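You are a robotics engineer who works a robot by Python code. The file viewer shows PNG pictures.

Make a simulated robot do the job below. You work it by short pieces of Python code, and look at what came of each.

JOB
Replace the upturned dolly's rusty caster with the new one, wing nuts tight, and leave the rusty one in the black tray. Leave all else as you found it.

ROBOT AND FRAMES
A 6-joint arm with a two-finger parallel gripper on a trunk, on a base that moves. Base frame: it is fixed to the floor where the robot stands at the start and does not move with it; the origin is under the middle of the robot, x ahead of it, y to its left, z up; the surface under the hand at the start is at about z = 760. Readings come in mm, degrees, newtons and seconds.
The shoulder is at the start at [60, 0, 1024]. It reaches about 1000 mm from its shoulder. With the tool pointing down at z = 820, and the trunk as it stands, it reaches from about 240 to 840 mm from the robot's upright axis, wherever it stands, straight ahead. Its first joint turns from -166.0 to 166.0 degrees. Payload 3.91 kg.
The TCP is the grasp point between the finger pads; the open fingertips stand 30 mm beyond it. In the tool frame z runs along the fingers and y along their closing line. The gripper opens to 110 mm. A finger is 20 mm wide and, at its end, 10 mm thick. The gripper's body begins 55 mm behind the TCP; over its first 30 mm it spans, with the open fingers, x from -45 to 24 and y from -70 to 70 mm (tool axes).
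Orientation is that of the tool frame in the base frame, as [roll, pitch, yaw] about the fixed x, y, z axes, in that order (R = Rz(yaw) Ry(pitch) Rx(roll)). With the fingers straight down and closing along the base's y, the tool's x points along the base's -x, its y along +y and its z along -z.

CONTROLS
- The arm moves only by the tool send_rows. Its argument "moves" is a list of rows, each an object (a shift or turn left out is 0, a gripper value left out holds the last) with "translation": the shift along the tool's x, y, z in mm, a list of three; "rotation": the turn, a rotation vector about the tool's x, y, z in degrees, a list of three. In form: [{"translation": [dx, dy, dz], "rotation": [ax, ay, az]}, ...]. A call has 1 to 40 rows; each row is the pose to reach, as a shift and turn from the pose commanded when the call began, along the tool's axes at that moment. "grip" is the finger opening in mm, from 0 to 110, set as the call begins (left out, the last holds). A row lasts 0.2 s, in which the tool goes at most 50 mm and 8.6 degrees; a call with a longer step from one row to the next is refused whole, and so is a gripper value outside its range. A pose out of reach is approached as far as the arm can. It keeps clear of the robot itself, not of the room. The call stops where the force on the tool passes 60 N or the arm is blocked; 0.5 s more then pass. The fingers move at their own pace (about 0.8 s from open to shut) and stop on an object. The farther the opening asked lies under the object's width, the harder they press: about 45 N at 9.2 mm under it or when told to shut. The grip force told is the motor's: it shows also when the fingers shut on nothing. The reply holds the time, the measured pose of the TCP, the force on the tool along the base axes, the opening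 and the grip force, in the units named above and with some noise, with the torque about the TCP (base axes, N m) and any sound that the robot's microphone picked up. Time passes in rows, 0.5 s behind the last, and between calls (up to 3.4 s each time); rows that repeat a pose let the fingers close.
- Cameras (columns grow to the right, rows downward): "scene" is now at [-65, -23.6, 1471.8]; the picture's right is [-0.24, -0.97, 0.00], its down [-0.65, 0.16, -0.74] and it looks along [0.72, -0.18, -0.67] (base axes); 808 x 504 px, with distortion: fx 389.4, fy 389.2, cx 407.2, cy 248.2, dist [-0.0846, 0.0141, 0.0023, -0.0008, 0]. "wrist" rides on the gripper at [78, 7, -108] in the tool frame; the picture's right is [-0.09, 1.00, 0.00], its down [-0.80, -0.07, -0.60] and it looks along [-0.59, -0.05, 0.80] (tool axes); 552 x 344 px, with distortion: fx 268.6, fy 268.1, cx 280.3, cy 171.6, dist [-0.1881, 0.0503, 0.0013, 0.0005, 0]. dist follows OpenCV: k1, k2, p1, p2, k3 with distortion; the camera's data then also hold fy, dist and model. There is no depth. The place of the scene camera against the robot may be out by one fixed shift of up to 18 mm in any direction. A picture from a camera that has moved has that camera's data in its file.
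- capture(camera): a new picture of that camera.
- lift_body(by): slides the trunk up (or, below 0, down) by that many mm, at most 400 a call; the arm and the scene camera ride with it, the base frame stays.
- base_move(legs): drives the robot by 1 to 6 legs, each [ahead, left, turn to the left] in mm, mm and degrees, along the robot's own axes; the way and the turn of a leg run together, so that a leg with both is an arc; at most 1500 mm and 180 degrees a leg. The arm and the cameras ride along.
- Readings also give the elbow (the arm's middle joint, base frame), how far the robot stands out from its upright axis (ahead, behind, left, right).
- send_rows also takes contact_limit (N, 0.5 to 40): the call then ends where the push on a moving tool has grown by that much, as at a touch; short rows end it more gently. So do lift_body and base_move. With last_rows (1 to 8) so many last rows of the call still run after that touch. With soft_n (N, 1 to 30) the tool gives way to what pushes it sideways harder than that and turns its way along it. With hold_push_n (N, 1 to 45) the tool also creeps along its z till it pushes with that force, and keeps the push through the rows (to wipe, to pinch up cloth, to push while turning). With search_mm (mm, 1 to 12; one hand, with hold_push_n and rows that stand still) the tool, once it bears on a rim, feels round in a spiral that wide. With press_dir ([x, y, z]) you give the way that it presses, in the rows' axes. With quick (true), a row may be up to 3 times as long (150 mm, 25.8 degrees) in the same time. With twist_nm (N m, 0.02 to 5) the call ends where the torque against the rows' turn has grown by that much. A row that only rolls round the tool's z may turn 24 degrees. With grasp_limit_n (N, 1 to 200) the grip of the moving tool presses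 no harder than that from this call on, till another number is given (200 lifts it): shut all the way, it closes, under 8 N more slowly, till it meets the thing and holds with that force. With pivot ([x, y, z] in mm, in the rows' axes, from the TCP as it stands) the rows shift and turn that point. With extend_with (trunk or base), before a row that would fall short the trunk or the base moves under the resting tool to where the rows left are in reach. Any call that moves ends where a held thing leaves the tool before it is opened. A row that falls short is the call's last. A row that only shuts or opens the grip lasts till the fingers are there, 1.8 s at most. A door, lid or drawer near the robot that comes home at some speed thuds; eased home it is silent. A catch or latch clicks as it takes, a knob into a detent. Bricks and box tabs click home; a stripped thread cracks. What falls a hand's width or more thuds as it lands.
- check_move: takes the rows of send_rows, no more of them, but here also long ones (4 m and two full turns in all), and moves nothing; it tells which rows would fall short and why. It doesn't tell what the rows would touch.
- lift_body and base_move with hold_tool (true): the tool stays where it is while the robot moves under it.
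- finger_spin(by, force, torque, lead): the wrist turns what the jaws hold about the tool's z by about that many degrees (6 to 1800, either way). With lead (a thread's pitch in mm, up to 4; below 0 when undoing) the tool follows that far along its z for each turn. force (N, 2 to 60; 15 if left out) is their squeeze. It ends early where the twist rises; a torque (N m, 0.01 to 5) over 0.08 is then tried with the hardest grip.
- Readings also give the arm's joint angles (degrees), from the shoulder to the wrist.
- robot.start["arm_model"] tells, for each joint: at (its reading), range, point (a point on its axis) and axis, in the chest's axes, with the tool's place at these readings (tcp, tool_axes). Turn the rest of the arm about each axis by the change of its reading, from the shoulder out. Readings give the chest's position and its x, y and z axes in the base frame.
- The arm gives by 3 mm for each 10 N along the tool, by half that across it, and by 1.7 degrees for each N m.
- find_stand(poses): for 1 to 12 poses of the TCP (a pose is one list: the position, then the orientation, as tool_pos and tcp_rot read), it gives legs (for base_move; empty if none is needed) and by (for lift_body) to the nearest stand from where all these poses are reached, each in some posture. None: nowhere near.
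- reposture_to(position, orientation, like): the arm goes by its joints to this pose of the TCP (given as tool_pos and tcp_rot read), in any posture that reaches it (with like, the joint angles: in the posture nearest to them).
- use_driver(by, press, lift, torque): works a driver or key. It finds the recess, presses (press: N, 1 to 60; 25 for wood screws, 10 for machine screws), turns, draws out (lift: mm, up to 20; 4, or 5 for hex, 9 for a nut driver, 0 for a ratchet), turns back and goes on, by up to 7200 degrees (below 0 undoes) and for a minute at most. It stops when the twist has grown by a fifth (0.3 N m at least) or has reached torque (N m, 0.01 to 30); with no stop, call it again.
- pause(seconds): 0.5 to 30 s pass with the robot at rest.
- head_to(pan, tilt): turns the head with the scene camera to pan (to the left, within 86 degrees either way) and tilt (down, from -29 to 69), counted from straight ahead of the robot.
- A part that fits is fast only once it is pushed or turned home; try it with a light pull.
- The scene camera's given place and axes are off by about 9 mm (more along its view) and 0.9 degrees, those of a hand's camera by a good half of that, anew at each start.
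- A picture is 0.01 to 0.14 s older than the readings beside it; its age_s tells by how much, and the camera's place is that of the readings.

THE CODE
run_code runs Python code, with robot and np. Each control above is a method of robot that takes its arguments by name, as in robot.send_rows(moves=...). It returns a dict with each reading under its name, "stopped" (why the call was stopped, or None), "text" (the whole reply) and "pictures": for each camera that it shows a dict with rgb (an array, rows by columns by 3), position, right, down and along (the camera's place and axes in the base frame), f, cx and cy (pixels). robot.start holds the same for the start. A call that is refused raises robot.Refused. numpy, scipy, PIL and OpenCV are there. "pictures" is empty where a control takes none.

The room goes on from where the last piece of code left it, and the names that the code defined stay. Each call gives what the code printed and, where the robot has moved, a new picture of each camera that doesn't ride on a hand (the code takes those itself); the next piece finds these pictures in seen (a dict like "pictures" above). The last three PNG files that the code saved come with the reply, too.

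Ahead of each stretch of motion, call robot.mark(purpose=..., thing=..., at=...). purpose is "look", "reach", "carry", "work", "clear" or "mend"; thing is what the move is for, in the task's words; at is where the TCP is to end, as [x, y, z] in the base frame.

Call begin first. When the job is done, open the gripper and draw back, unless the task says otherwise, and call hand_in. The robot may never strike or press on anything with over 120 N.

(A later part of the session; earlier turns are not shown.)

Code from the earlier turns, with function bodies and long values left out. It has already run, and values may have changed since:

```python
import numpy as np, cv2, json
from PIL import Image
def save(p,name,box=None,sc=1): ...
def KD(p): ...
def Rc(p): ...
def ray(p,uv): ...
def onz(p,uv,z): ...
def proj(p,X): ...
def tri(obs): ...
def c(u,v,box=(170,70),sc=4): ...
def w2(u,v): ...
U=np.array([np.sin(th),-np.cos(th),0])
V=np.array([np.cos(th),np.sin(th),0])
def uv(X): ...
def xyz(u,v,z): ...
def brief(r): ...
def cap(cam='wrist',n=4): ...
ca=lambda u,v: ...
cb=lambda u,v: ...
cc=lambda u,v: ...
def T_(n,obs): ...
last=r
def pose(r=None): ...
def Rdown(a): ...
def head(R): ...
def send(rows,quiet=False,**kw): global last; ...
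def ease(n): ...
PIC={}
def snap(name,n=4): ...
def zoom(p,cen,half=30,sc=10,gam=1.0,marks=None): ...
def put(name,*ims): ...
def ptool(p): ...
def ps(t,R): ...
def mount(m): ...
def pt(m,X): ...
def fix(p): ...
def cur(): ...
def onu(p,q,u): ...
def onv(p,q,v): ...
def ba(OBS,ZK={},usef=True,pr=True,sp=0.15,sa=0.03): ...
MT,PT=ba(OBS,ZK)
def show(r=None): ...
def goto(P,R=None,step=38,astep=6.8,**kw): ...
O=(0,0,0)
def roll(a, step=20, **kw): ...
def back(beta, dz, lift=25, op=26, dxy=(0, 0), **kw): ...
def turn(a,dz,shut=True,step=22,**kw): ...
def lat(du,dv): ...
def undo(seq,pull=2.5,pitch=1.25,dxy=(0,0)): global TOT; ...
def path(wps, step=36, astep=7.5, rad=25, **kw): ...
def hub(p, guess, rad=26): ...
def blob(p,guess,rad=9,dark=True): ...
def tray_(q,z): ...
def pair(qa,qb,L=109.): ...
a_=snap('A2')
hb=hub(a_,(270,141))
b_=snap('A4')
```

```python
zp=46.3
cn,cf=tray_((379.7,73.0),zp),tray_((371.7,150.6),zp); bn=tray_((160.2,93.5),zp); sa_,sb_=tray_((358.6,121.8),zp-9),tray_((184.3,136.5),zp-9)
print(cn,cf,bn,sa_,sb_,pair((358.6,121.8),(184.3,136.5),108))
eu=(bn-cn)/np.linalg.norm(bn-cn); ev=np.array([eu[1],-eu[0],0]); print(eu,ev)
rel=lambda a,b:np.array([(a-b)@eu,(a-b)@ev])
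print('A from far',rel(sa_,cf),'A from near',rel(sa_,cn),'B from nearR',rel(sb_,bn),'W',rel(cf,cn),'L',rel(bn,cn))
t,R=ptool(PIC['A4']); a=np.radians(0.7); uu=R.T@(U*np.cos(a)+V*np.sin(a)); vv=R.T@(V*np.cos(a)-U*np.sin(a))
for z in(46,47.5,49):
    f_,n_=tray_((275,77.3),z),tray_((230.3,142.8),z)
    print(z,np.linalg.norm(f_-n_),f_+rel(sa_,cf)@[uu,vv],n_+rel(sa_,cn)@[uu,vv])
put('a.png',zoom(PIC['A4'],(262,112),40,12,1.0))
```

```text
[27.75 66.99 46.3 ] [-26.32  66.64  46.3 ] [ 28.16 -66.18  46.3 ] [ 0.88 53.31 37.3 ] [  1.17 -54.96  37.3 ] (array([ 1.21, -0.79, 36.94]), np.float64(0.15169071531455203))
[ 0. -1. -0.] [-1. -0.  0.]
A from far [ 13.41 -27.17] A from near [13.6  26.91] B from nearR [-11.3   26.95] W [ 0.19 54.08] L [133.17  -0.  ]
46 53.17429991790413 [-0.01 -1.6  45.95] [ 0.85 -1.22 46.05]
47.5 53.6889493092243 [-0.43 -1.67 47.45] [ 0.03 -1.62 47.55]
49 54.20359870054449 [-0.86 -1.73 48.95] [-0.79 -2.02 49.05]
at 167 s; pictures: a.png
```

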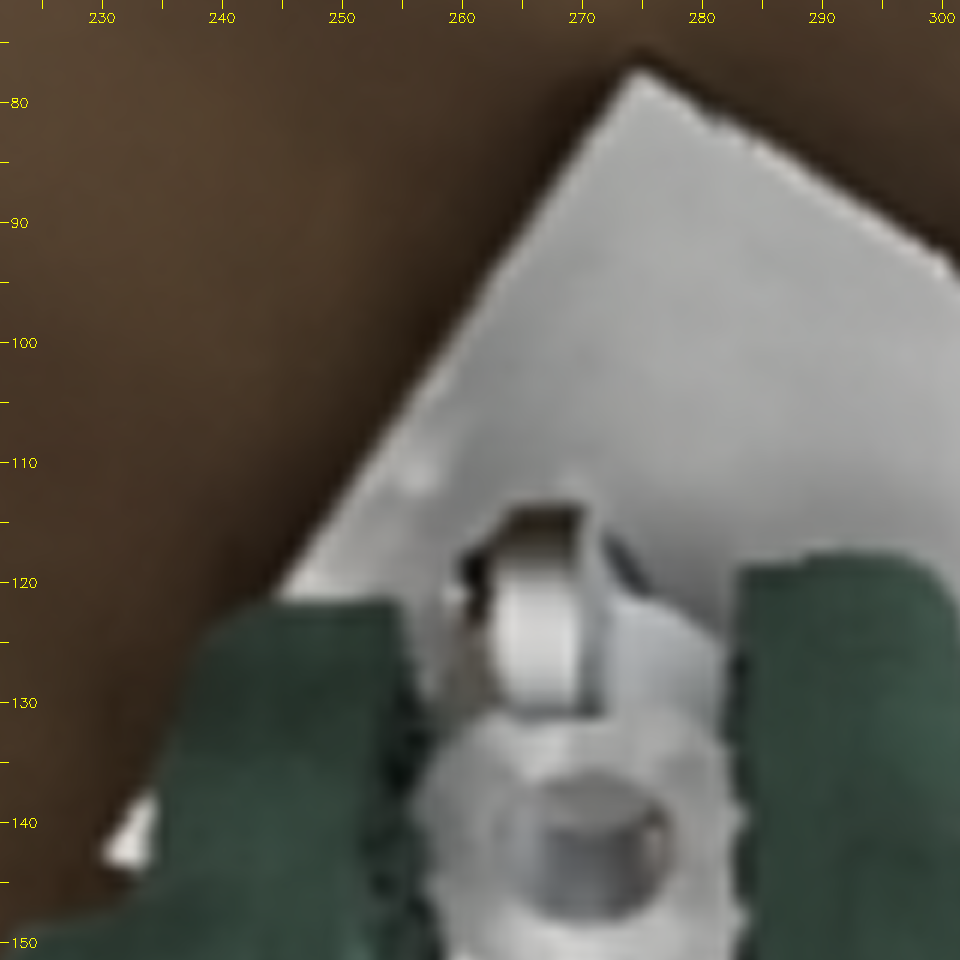

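```python
def corner(p,guess,d1,d2,l1=(4,30),l2=(4,45)):
    im=np.asarray(p['rgb'],np.float32).min(2); from scipy.ndimage import map_coordinates as mc
    L=[]
    for d,l in((d1,l1),(d2,l2)):
        d=np.array(d,float);d/=np.linalg.norm(d);n=np.array([-d[1],d[0]]);P=[]
        for s in np.arange(*l):
            o=np.arange(-7,7.01,.25);q=np.array(guess)+d*s+o[:,None]*n
            g=np.abs(np.gradient(cv2.GaussianBlur(mc(im,[q[:,1],q[:,0]],order=1)[None],(0,0),2)[0]));P.append(q[g.argmax()])
        vx,vy,x,y=cv2.fitLine(np.array(P,np.float32),cv2.DIST_HUBER,0.3,.01,.01).ravel();L.append((np.array([x,y]),np.array([vx,vy])))
    s=np.linalg.solve(np.stack([L[0][1],-L[1][1]],1),L[1][0]-L[0][0]);return L[0][0]+s[0]*L[0][1]
RA=rel(sa_,cf)
print(corner(PIC['A4'],(275,77.3),(-30,43),(27,17)))
send([((-0.2,-0.8,2),O),((-0.3,-1.2,4),O)])
b_=snap('A5'); q=corner(b_,(277,78.5),(-30,43),(27,17)); off=tray_(q,44)+RA@[uu,vv]; print(q,off)
put('a.png',zoom(b_,(270,112),45,8,1.0,marks=[q]))
```

```text
[274.84  76.49]
t 167.3 stop  | [547.53 499.9  850.1 ] hd 130.05 lean [-0.03  0.07] F [0.39 0.46 0.  ] T [0.03, 0.01, 0.0] op 14.6 gf 45.5 j7 -169.4 
[275.85  77.37] [ 0.47 -1.04 43.95]
at 167 s; pictures: scene, a.png
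```

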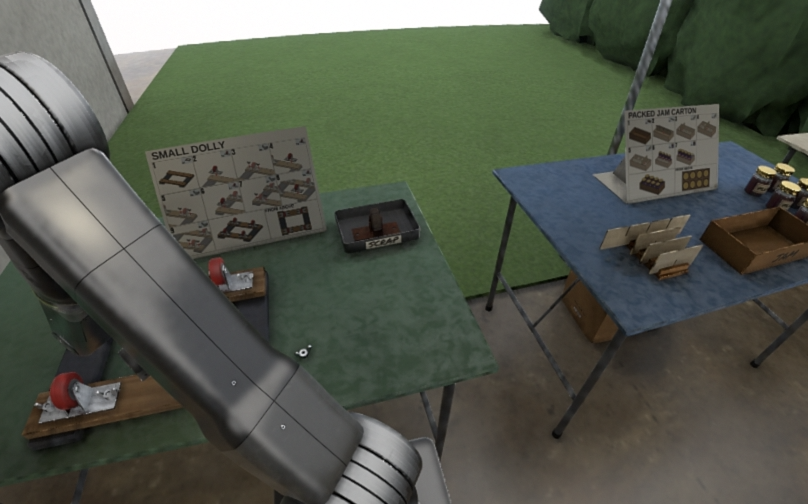

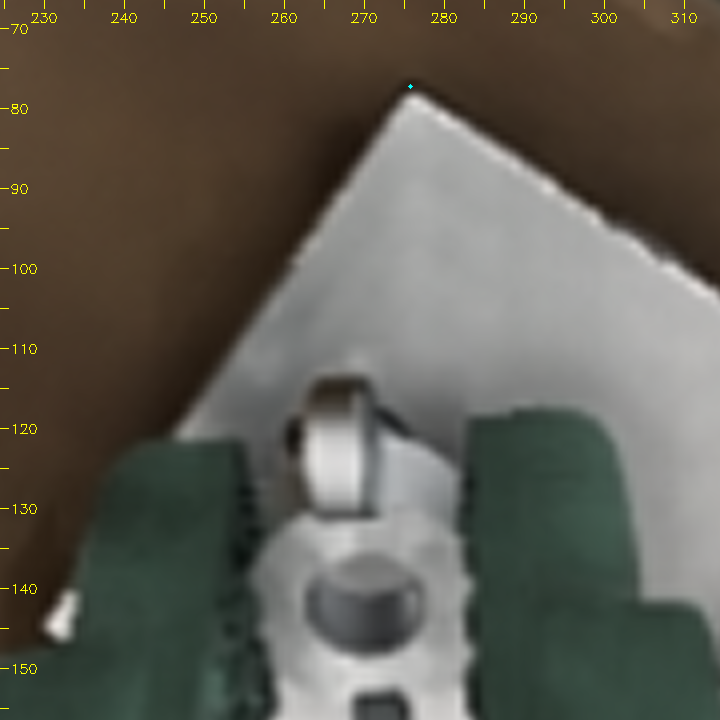

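```python
send([((0.2,-0.9,0.5),O)]+[((0.2,-0.9,z),O) for z in np.arange(1.5,12,1.)],contact_limit=4)
b_=snap('A6'); q=corner(b_,(277,80),(-30,43),(27,17)); print(q,[tray_(q,z)+RA@[uu,vv] for z in(37,41)])
put('a.png',zoom(b_,(270,115),45,8,1.0,marks=[q])); print(last['text'])
```

```text
t 169.4 stop stopped in row 8: the force on the tool changed by as much as was asked; th | [546.8  499.09 845.79] hd 130.14 lean [-0.1   0.12] F [-1.04 -0.29 -1.4 ] T [-0.01, 0.01, 0.01] op 14.6 gf 45.3 j7 -169.3 
[278.06  81.1 ] [array([ 0.26,  0.24, 36.95]), array([-0.94,  0.11, 40.95])]
t: 169.4
tool_pos: [734.0, -90.3, 845.2]
tcp_rot: [180.0, -0.1, 80.7]
ft_force: [-0.9, 0.6, -1.4]
torque: [-0.01, 0.01, 0.01]
opening: 14.6
grip_force: 45.3
joint angles: [-52.1, 43.6, 0.0, 100.0, 0.0, 36.3, -169.3]
elbow: [673.7, -266.7, 1373.2]
joints allow a turn about the tool's z of: [340.0, 0.0]
trunk travel left (down, up): [-439.0, 101.0]
robot x, y, heading: [636.2, -562.9, 39.0]
stands out: [468.0, 280.0, 404.0, 280.0]
chest position: [633.4, -561.8, 1023.0]
chest axes: [[0.7743, 0.6328, -0.0006], [-0.6328, 0.7743, -0.0014], [-0.0004, 0.0015, 1.0]]
head pan, tilt: [-13.6, 42.0]
stopped in row 8: the force on the tool changed by as much as was asked; the commanded pose now lies on the row's line, as far along as the tool got
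at 169 s; pictures: scene, a.png
```

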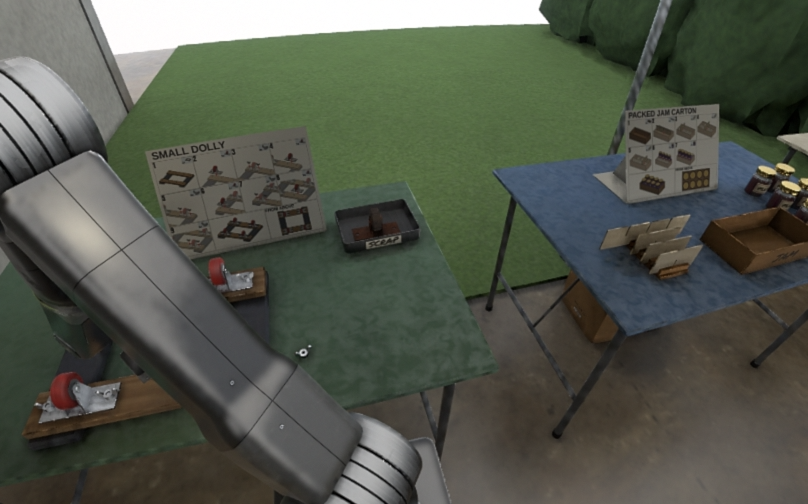

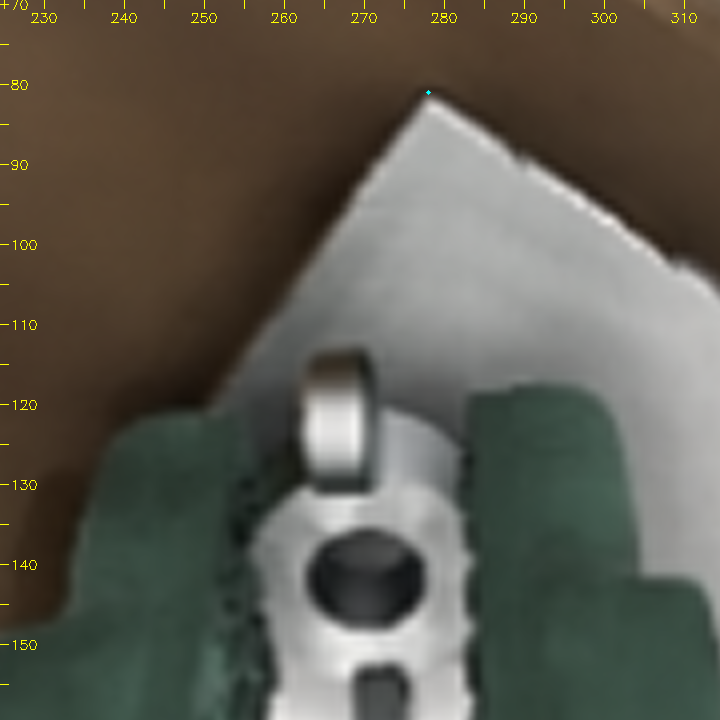

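```python
def screw(a,push=0.,shut=True,step=22,pitch=1.25,end=0.,**kw):
    n=int(np.ceil(abs(a)/step))+1
    w=np.ones(n); w[0]=w[-1]=0.5; s=np.cumsum(w)/w.sum()
    rows=([(O,O)] if shut else [])+([((0,0,push),O)] if push else [])+[((0,0,push+pitch*a/360*x),(0,0,a*x)) for x in s]
    return send(rows,grip=0,quick=True,**kw)
robot.mark(purpose='work',thing='left wing nut',at=xyz(546.8,499.8,841).tolist())
screw(338,push=2.0,shut=False,step=18,twist_nm=0.3); a_=snap('A7')
if not last['stopped']: send([((0,0,-4.2),O)])
b_=snap('A8')
put('a.png',*[zoom(p,(270,135),45,7,1.0,marks=[(270.4,141.5)]) for p in (a_,b_)])
```

```text
t 174.0 stop  | [546.84 499.06 843.78] hd 151.79 lean [-0.07  0.05] F [1.91 1.   3.6 ] T [-0.02, -0.01, 0.05] op 14.6 gf 44.9 j7 169.0 
t 174.3 stop  | [546.86 499.11 843.74] hd 151.82 lean [-0.06 -0.01] F [ 0.03  0.5  -7.1 ] T [0.09, 0.01, -0.05] op 14.6 gf 45.3 j7 168.9
at 174 s; pictures: scene, a.png
```

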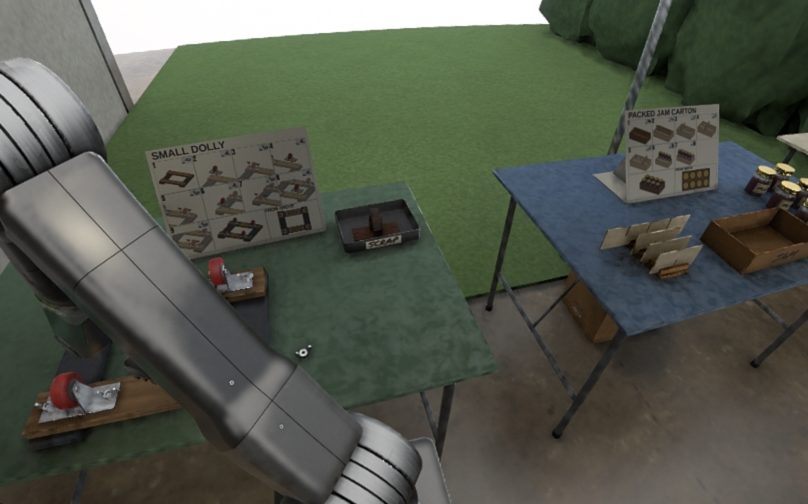

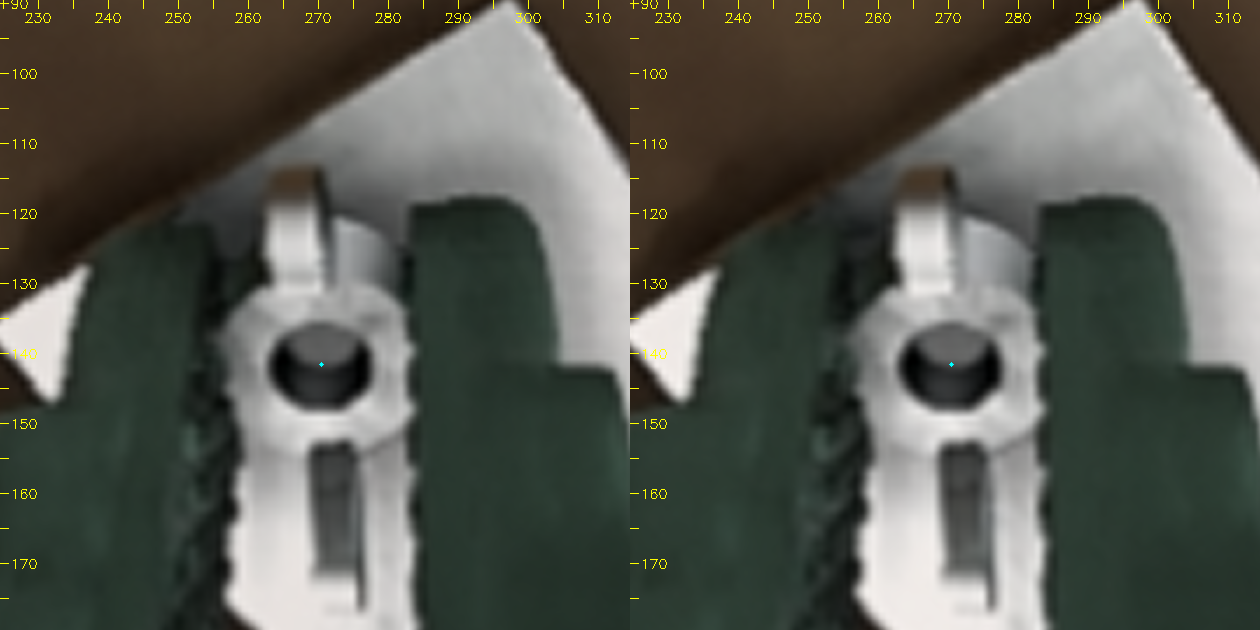

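```python
TOT=338
def runon(seq,dz0=0.,dxy=(0,0),step=22):
    global TOT
    ims=[]
    for i,b in enumerate(seq):
        back(b,dz0 if i==0 else 0.,dxy=lat(*dxy) if i==0 else (0,0)); ims.append(snap('t'))
        if last['stopped'] or np.linalg.norm(last['ft_force'])>3: print('CHECK'); break
        screw(b,step=step,twist_nm=0.25); TOT+=b; ims.append(snap('t')); print('TOT',TOT)
        if last['stopped'] or np.linalg.norm(last['ft_force'])>10: break
    put('a.png',*[zoom(p,(270,142),30,4,1.0,marks=[(270.4,141.5)]) for p in ims[-6:]])
runon([338,202,338],dz0=-2.0)
```

```text
t 179.8 stop  | [547.35 500.24 844.47] hd 129.74 lean [-0.22  0.05] F [ 0.29 -0.12  0.  ] T [0.02, 0.02, -0.01] op 25.9 gf 0.1 j7 -169.2 
t 184.4 stop  | [548.52 500.56 843.16] hd 151.91 lean [ 0.13 -0.14] F [2.94 0.51 2.2 ] T [0.01, -0.03, 0.04] op 15.6 gf 44.7 j7 168.9 
TOT 676
t 188.2 stop  | [547.44 500.88 842.61] hd -6.25 lean [ 0.21 -0.04] F [-0.56 -0.04 -0.2 ] T [0.01, 0.01, 0.02] op 25.8 gf 0.0 j7 -32.8 
t 191.3 stop  | [547.14 500.09 842.01] hd 151.89 lean [-0.21  0.07] F [0.51 1.67 1.1 ] T [0.02, -0.05, 0.01] op 14.8 gf 44.9 j7 168.8 
TOT 878
t 195.9 stop  | [546.89 499.8  843.33] hd 130.01 lean [-0.21  0.19] F [ 0.04 -0.56  0.3 ] T [0.03, 0.0, 0.03] op 25.4 gf 0.0 j7 -169.4 
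t 200.3 stop  | [546.6  499.28 841.68] hd 151.70 lean [-0.06 -0.08] F [ 2.82 -1.63  1.1 ] T [0.07, -0.02, 0.05] op 15.6 gf 44.7 j7 169.0 
TOT 1216
at 200 s; pictures: scene, a.png
```

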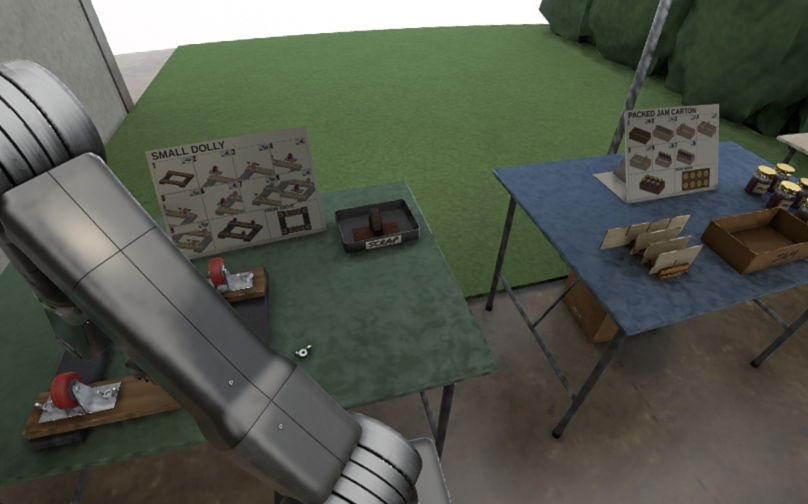

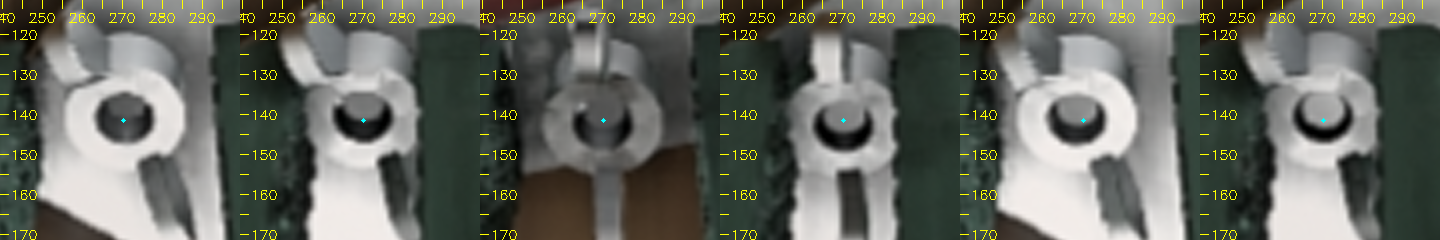

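```python
runon([202],dxy=(0.3,0),step=12); print(last['text'])
```

```text
t 203.7 stop  | [546.61 499.43 842.03] hd -6.31 lean [ 0.01 -0.23] F [-0.47 -0.39 -0.1 ] T [0.01, 0.02, 0.0] op 26.0 gf 0.0 j7 -33.2 
t 208.2 stop  | [545.34 499.81 840.56] hd 151.61 lean [-0.15  0.08] F [-2.2   2.81  1.8 ] T [-0.05, 0.06, 0.11] op 14.6 gf 44.8 j7 169.2 
TOT 1418
t: 208.2
tool_pos: [735.8, -88.7, 841.5]
tcp_rot: [180.0, -0.1, 102.2]
ft_force: [0.7, 3.5, 1.8]
torque: [-0.05, 0.06, 0.11]
opening: 14.6
grip_force: 44.8
joint angles: [-52.1, 44.1, 0.0, 100.1, 0.0, 35.7, 169.2]
elbow: [674.8, -261.3, 1370.1]
joints allow a turn about the tool's z of: [0.0, -340.0]
trunk travel left (down, up): [-439.0, 101.0]
robot x, y, heading: [636.2, -562.9, 39.0]
stands out: [443.0, 280.0, 404.0, 280.0]
chest position: [633.6, -561.6, 1023.1]
chest axes: [[0.7744, 0.6327, -0.0008], [-0.6327, 0.7744, -0.0015], [-0.0003, 0.0016, 1.0]]
head pan, tilt: [-13.6, 42.0]
at 208 s; pictures: scene, a.png
```

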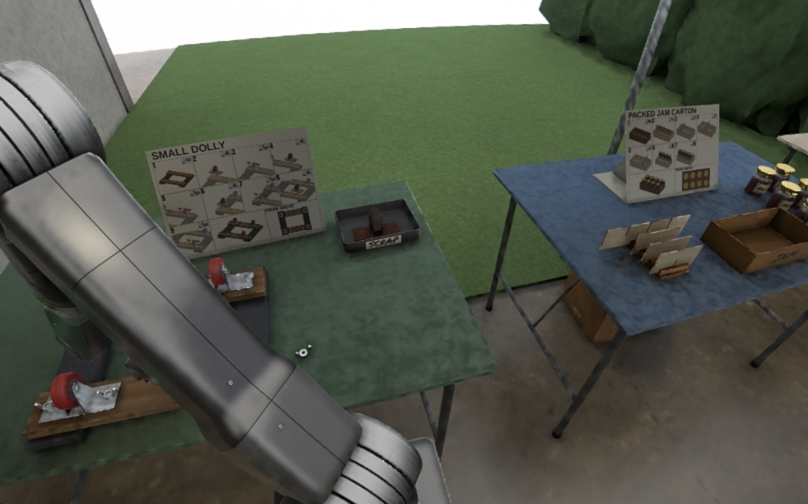

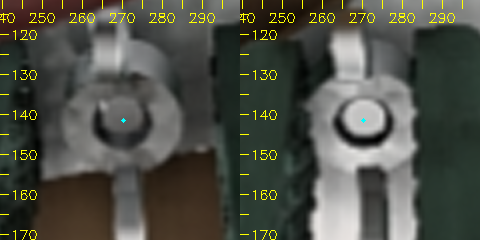

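```python
back(180,0.2); a_=snap('t')
if not last['stopped']:
    send([(O,O)]+[(O,(0,0,a)) for a in np.arange(5,176,5)],grip=0,twist_nm=0.6)
b_=snap('A9'); print(last['text'])
put('a.png',*[zoom(p,(270,142),40,7,1.0,marks=[(270.4,141.5)]) for p in (a_,b_)])
```

```text
t 211.4 stop  | [546.82 501.5  840.55] hd -28.18 lean [ 0.07 -0.08] F [ 0.46 -0.39  0.3 ] T [0.01, -0.02, 0.0] op 25.6 gf 0.1 j7 -11.2 
t 215.8 stop stopped in row 14: the torque grew by the amount asked; the commanded pose  | [546.66 500.27 841.39] hd -83.48 lean [-0.01 -0.08] F [-1.03 -0.43 -0.6 ] T [0.0, -0.02, 0.16] op 15.8 gf 44.3 j7 44.3 
t: 215.8
tool_pos: [734.8, -89.4, 839.7]
tcp_rot: [180.0, 0.0, -133.0]
ft_force: [-1.0, 0.5, -0.6]
torque: [0.0, -0.02, 0.16]
opening: 15.8
grip_force: 44.3
joint angles: [-52.1, 44.1, 0.0, 100.1, 0.0, 35.7, 44.3]
elbow: [672.6, -265.7, 1366.6]
joints allow a turn about the tool's z of: [120.0, -210.0]
trunk travel left (down, up): [-439.0, 101.0]
robot x, y, heading: [636.2, -562.9, 39.0]
stands out: [429.0, 280.0, 403.0, 280.0]
chest position: [633.5, -561.8, 1023.0]
chest axes: [[0.7744, 0.6327, -0.0006], [-0.6327, 0.7744, -0.0014], [-0.0004, 0.0015, 1.0]]
head pan, tilt: [-13.6, 42.0]
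stopped in row 14: the torque grew by the amount asked; the commanded pose is now the measured one
at 216 s; pictures: scene, a.png
```

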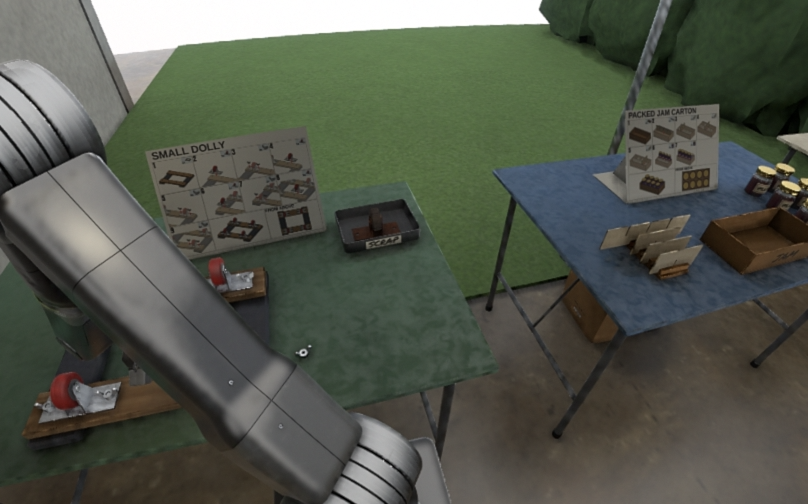

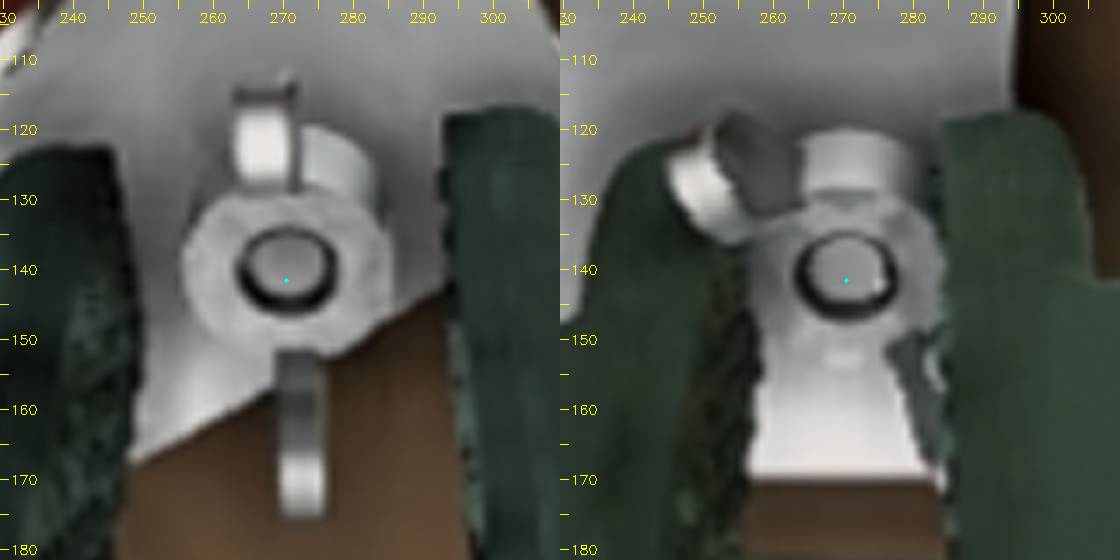

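```python
p=PIC['A9']
for z in(11,13,15): print(z,tray_((247.5,127.5),z),tray_((266.7,121),z))
# wing roots on the hub top
print(tray_((257,134.5),22.8),tray_((279.5,149.5),22.8),tray_((267.5,128.5),22.8),tray_((272.3,151.5),22.8))
save(p,'b.png',None,2)
```

```text
11 [15.65 -9.33 11.  ] [18.22  0.59 11.  ]
13 [14.69 -9.68 13.  ] [17.29  0.4  13.  ]
15 [ 13.72 -10.04  15.  ] [16.37  0.21 15.  ]
[ 5.14 -6.86 22.8 ] [-5.72  4.61 22.8 ] [ 8.26 -0.64 22.8 ] [-6.67  0.36 22.8 ]
at 216 s; pictures: b.png
```

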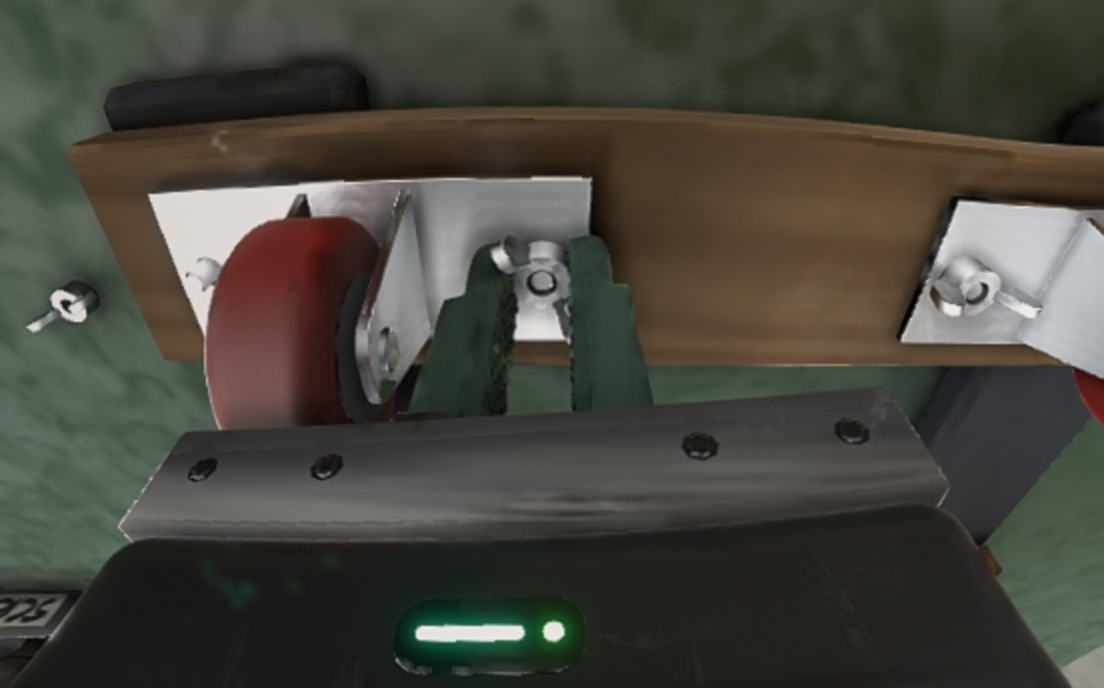

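```python
robot.mark(purpose='clear',thing='left wing nut',at=xyz(546.8,500,925).tolist())
send([(O,O)],grip=27); a_=snap('A10')
robot.mark(purpose='reach',thing='right wing nut',at=xyz(770,539.5,793.5).tolist())
path([(546,500,875,-83.5),(548,500,936,-70),(660,512,936,-20),(770,539.5,865,20),(770,539.5,815,20)],step=32,astep=16,rad=18,quick=True)
b_=snap('B6'); save(b_,'b.png',None,2)
hb=hub(b_,(270,125)); print(hb,uv(onz(fix(b_),hb,771.3)))
put('a.png',zoom(a_,(270,135),50,6,1),zoom(b_,(270,130),50,6,0.7,marks=[hb]))
```

```text
t 216.8 stop  | [547.96 499.55 841.1 ] hd -84.11 lean [ 0.02 -0.07] F [-0.3   0.26  0.7 ] T [0.01, 0.03, 0.0] op 26.8 gf 0.1 j7 44.9 {'mean force': [-0.66, -0.28, -0.37]}
t 220.5 stop  | [768.55 540.97 813.66] hd 20.27 lean [-0.04 -0.02] F [-0.01  0.14 -0.5 ] T [0.0, 0.03, 0.01] op 26.8 gf 0.0 j7 -89.2 
[274.26 124.12] [770.31 539.49 771.3 ]
at 221 s; pictures: scene, b.png, a.png
```

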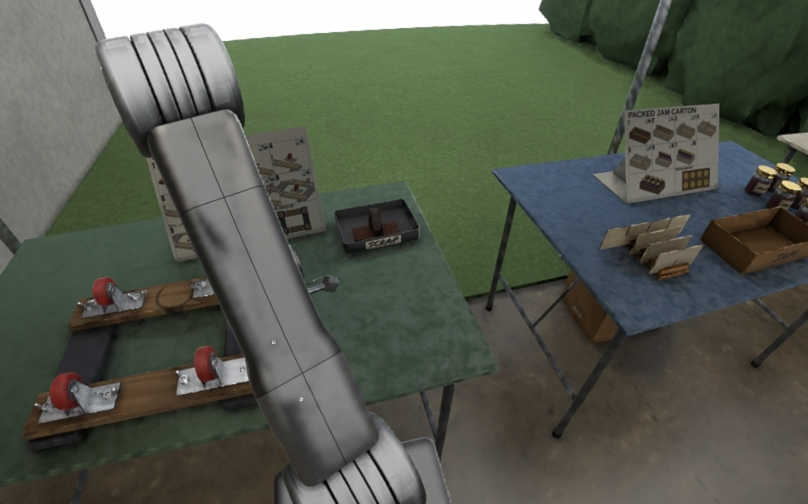

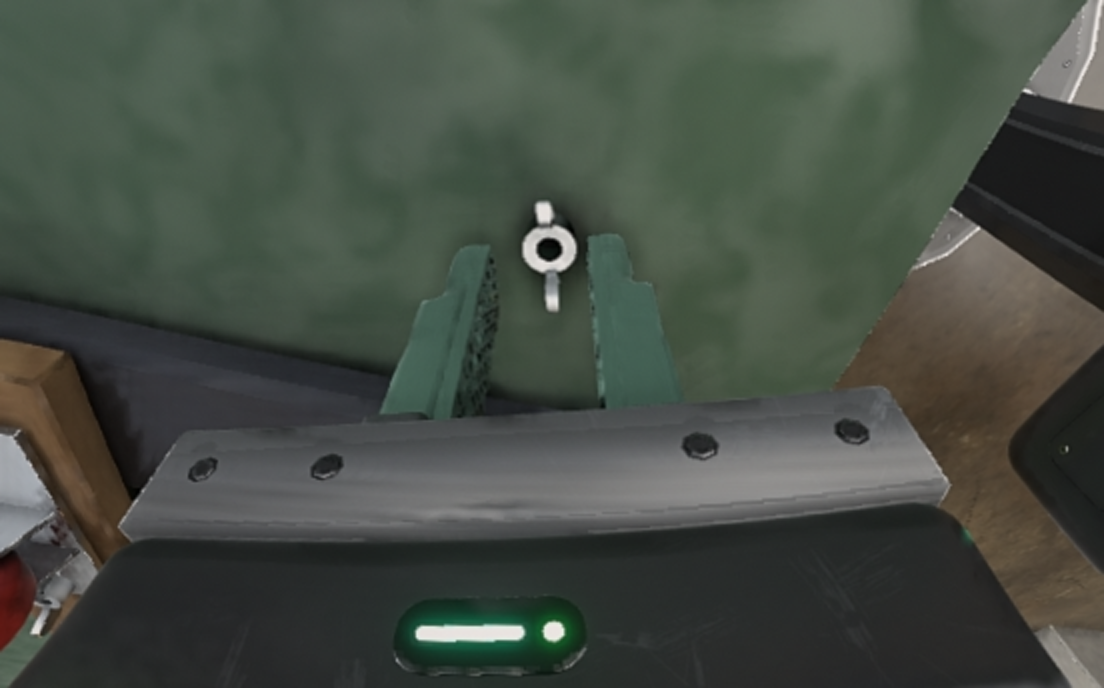

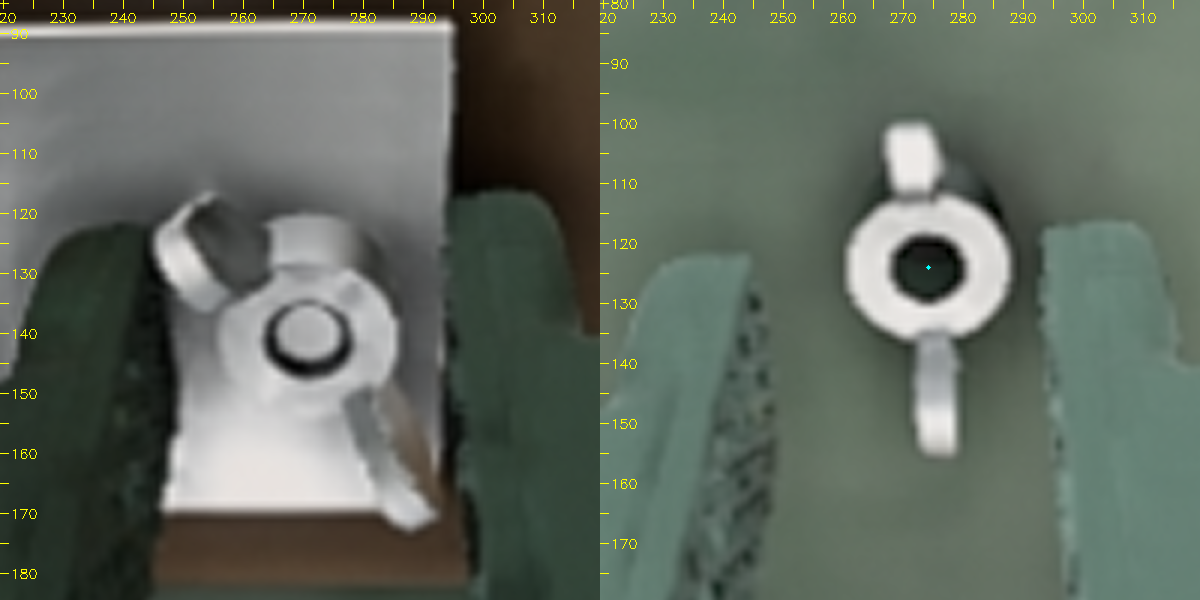

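```python
zz=(cur()[0][2]+last['tool_pos'][2]+815)/3; o=tray_(hb,zz-771.3); d=np.array([o[0],o[1]*0.85,zz-793.6]); print(zz,d)
send([(d*s,O) for s in ease(3)]); a_=snap('B7'); hb=hub(a_,(270,141)); print(hb,tray_(hb,22.3)); ims=[a_]
if np.abs(hb-[270.4,142]).max()<2.3:
    send([(O,O)],grip=0); ims.append(snap('B8'))
    if 13<last['opening']<17:
        robot.mark(purpose='carry',thing='right wing nut',at=xyz(657,501,846).tolist())
        path([(765,538,850,30),(720,522,868,75),(662,502,862,116),(657,501,856,118)],step=24,astep=16,rad=12,quick=True)
        b_=snap('B9'); put('b.png',zoom(b_,(280,125),70,7,1.0))
put('a.png',*[zoom(p,(270,140),40,6,0.7,marks=[(270.4,141.5)]) for p in ims])
```

```text
813.8863375281071 [ 1.06  1.69 20.29]
t 221.5 stop  | [769.96 539.91 794.11] hd 20.22 lean [-0.01  0.  ] F [-0.86  0.08  0.5 ] T [-0.03, 0.01, 0.02] op 26.8 gf 0.1 j7 -89.2 
[271.19 139.81] [ 1.31  0.63 22.3 ]
t 222.3 stop  | [767.9  540.71 793.94] hd 20.22 lean [-0.08 -0.1 ] F [0.56 0.97 0.6 ] T [0.04, 0.01, -0.05] op 14.8 gf 44.9 j7 -89.0 {'mean force': [-0.04, -0.01, 0.05]}
t 224.8 stop  | [658.18 499.05 856.32] hd 118.09 lean [-0.2   0.46] F [0.12 0.29 0.  ] T [0.04, 0.04, -0.01] op 14.8 gf 45.2 j7 -168.3
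at 225 s; pictures: scene, b.png, a.png
```

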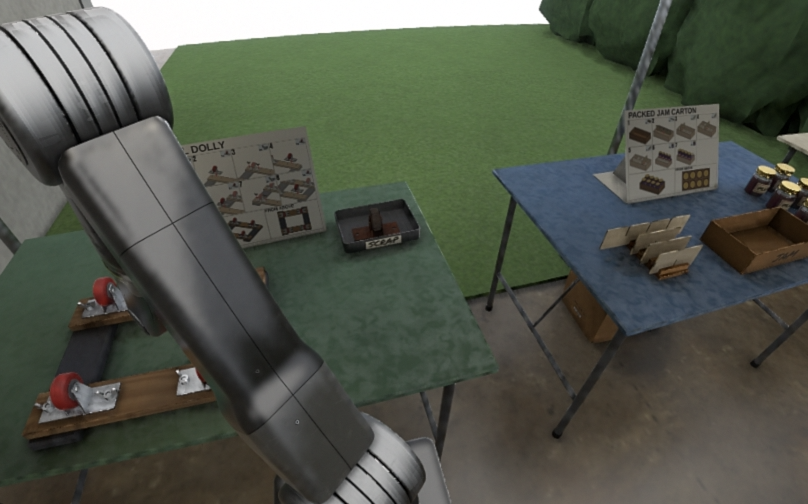

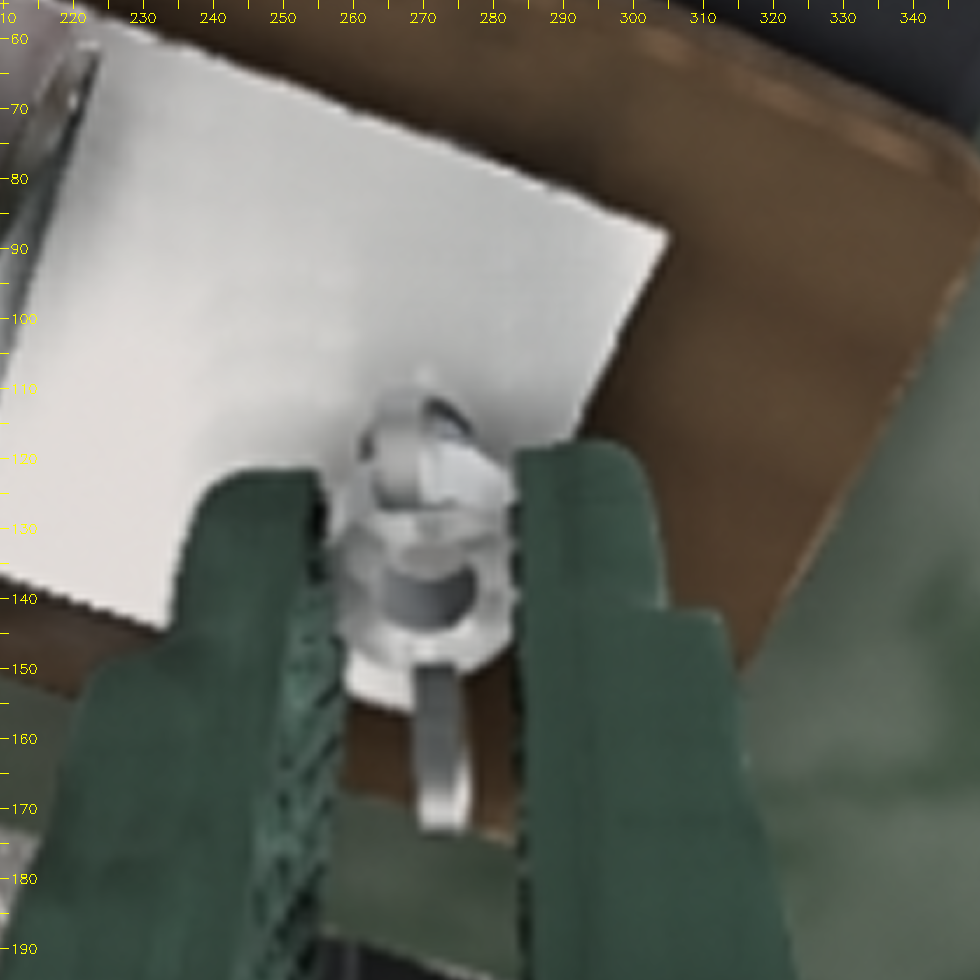

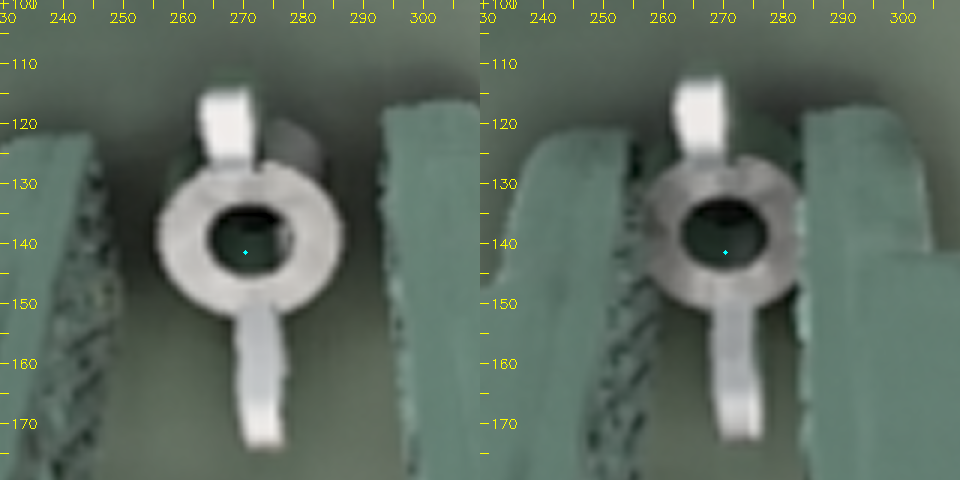

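```python
NB=tray_((270.2,138.5),22.9); print('nut',NB)
t,R=ptool(PIC['B9']); a=np.radians(0.7); uu=R.T@(U*np.cos(a)+V*np.sin(a)); vv=R.T@(V*np.cos(a)-U*np.sin(a)); RB=np.array([-11.3,-27.1])
q=corner(PIC['B9'],(305.4,87.8),(-80,-28),(-13,28),(4,50),(3,26)); print(q,last['tool_pos'])
for z in(46,47,48): print(tray_(q,z)+RB@[uu,vv])
hc=tray_(q,47)+np.array([-12.5,-27.05])@[uu,vv]
ring=pt(MT,[hc+4.7*np.array([np.cos(x),np.sin(x),0]) for x in np.linspace(0,6.28,16)])
put('a.png',zoom(PIC['B9'],(272,122),28,14,1.0,marks=ring))
```

```text
nut [ 1.87  0.12 22.9 ]
[305.22  87.79] [807.7, -173.3, 856.2]
[ 2.71 -0.05 45.82]
[ 2.37  0.02 46.82]
[ 2.03  0.08 47.82]
at 225 s; pictures: a.png
```

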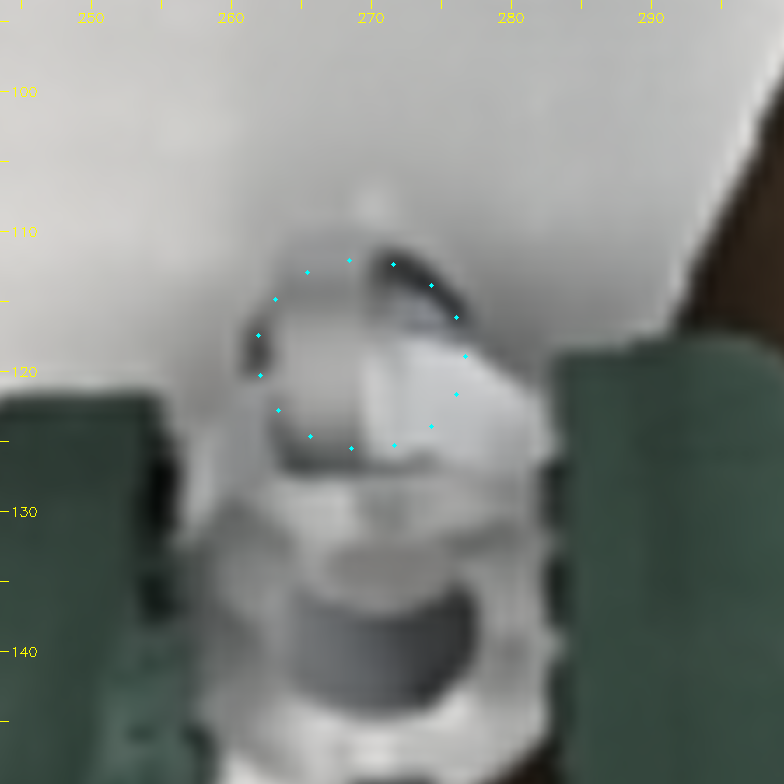

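```python
send([((0.5,0,z),O) for z in np.r_[2.5,4.5,np.arange(5.5,16,1.)]],contact_limit=4)
b_=snap('B10'); q=corner(b_,(307,93),(-80,-28),(-13,28),(4,50),(3,22)); print(q,[tray_(q,z)+RB@[uu,vv] for z in(37.5,41.5)],last['tool_pos'])
put('a.png',zoom(b_,(275,120),45,8,1.0,marks=[q]))
```

```text
t 226.7 stop stopped in row 7: the force on the tool changed by as much as was asked; th | [657.25 499.6  848.22] hd 117.87 lean [-0.12  0.1 ] F [-0.23  0.2  -1.5 ] T [0.06, 0.02, -0.01] op 14.8 gf 45.4 j7 -168.1 
[306.9   93.44] [array([ 2.16,  0.17, 37.32]), array([ 0.72,  0.46, 41.32])] [808.0, -172.4, 848.3]
at 227 s; pictures: scene, a.png
```

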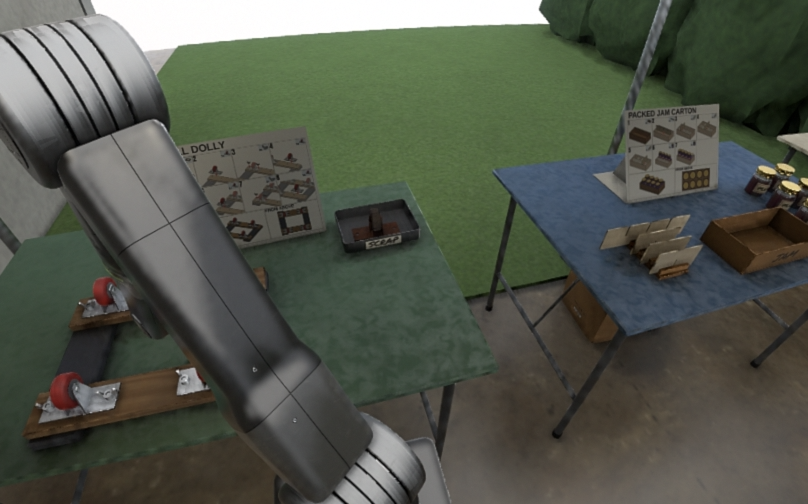

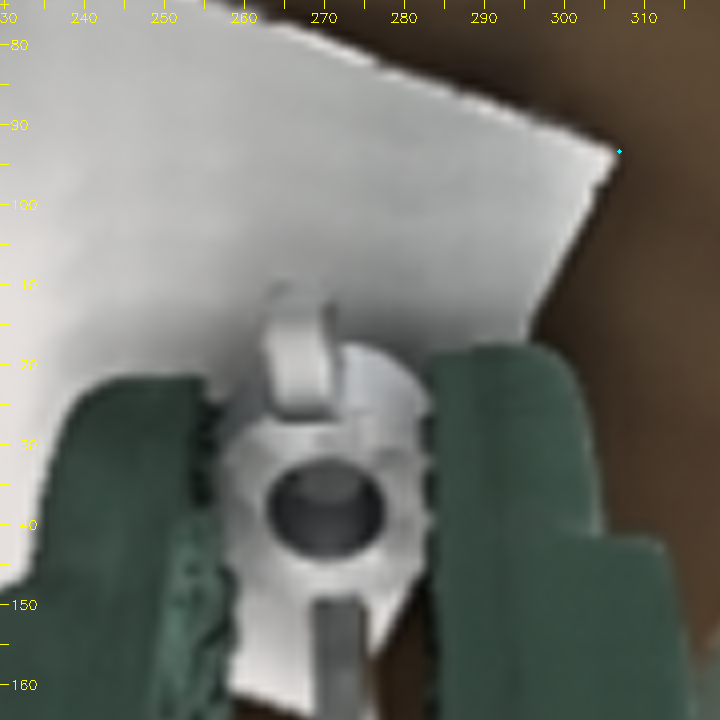

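```python
robot.mark(purpose='work',thing='right wing nut',at=xyz(657,501,841).tolist())
screw(337,push=2.0,shut=False,step=18,twist_nm=0.3,pivot=[1.6,0,0]); a_=snap('B11')
if not last['stopped']: send([((0,0,-4.2),O)])
b_=snap('B12')
put('a.png',*[zoom(p,(270,135),45,7,1.0,marks=[(270.4,141.5)]) for p in (a_,b_)])
```

```text
t 231.3 stop  | [657.18 499.67 847.31] hd 141.26 lean [-0.3   0.21] F [-3.21 -0.67  3.7 ] T [0.0, 0.06, 0.05] op 14.8 gf 44.8 j7 168.1 
t 231.7 stop  | [657.27 499.72 847.34] hd 141.21 lean [-0.3   0.18] F [ -5.04  -1.74 -11.6 ] T [0.07, 0.05, 0.02] op 14.8 gf 44.8 j7 168.2
at 232 s; pictures: scene, a.png
```

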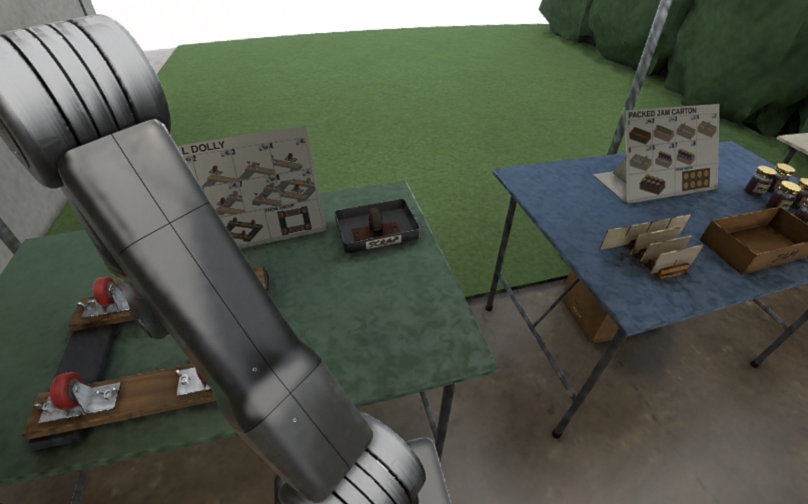

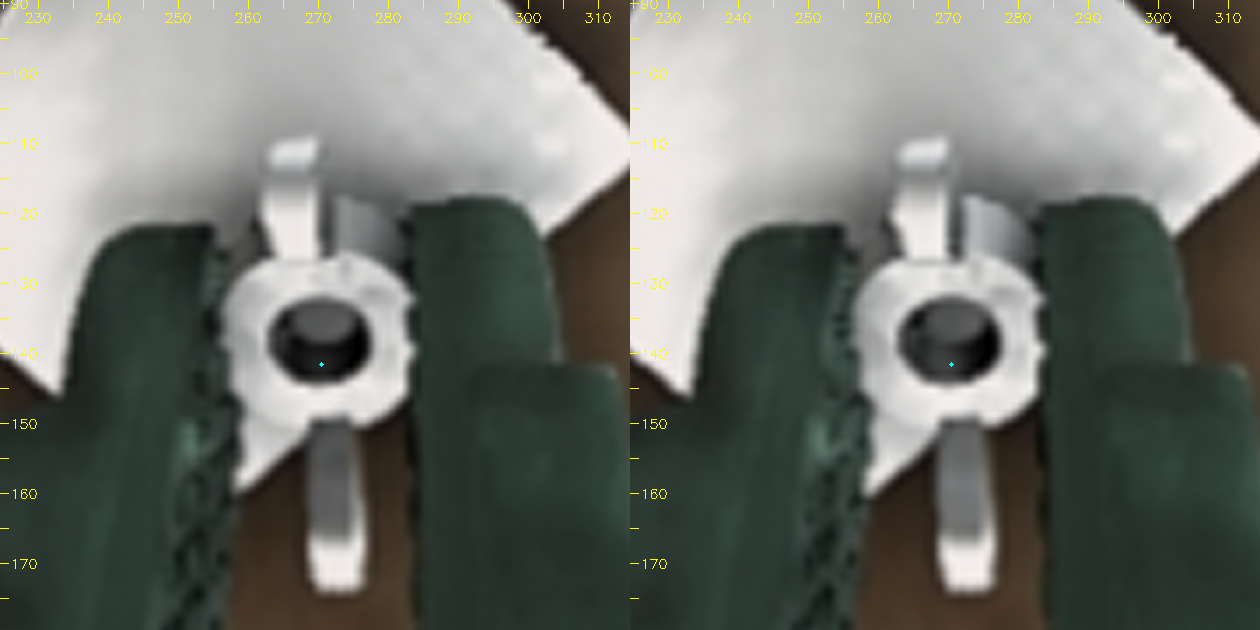

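```python
TOT=337
runon([337,203,337],dz0=-3.6,dxy=(-1.6,0.8))
```

```text
t 237.6 stop  | [657.24 500.76 845.09] hd 117.85 lean [-0.03  0.23] F [ 0.1  -0.35 -0.7 ] T [0.01, -0.02, -0.04] op 25.8 gf 0.0 j7 -168.1 
t 241.8 stop  | [658.12 500.59 845.78] hd 140.54 lean [-0.15  0.07] F [-1.59 -5.09  5.7 ] T [-0.14, 0.0, 0.05] op 15.9 gf 44.9 j7 168.8 
TOT 674
t 246.3 stop  | [657.22 502.08 844.49] hd -15.73 lean [-0.12  0.29] F [-1.    0.99 -0.7 ] T [-0.02, -0.01, -0.02] op 25.8 gf 0.2 j7 -34.7 
t 249.6 stop  | [656.6  501.21 844.03] hd 141.07 lean [-0.14  0.25] F [-4.35 -1.54  0.1 ] T [0.02, -0.02, 0.05] op 14.7 gf 45.1 j7 168.6 
TOT 877
t 255.3 stop  | [655.78 500.86 842.2 ] hd 118.11 lean [-0.07  0.05] F [-0.79  0.15  0.1 ] T [0.0, 0.01, 0.02] op 25.6 gf 0.1 j7 -168.3 
t 259.5 stop  | [656.7  500.4  841.47] hd 141.02 lean [-0.02  0.22] F [-1.06 -1.85  1.  ] T [-0.01, 0.0, 0.03] op 15.7 gf 44.9 j7 168.9 
TOT 1214
at 259 s; pictures: scene, a.png
```

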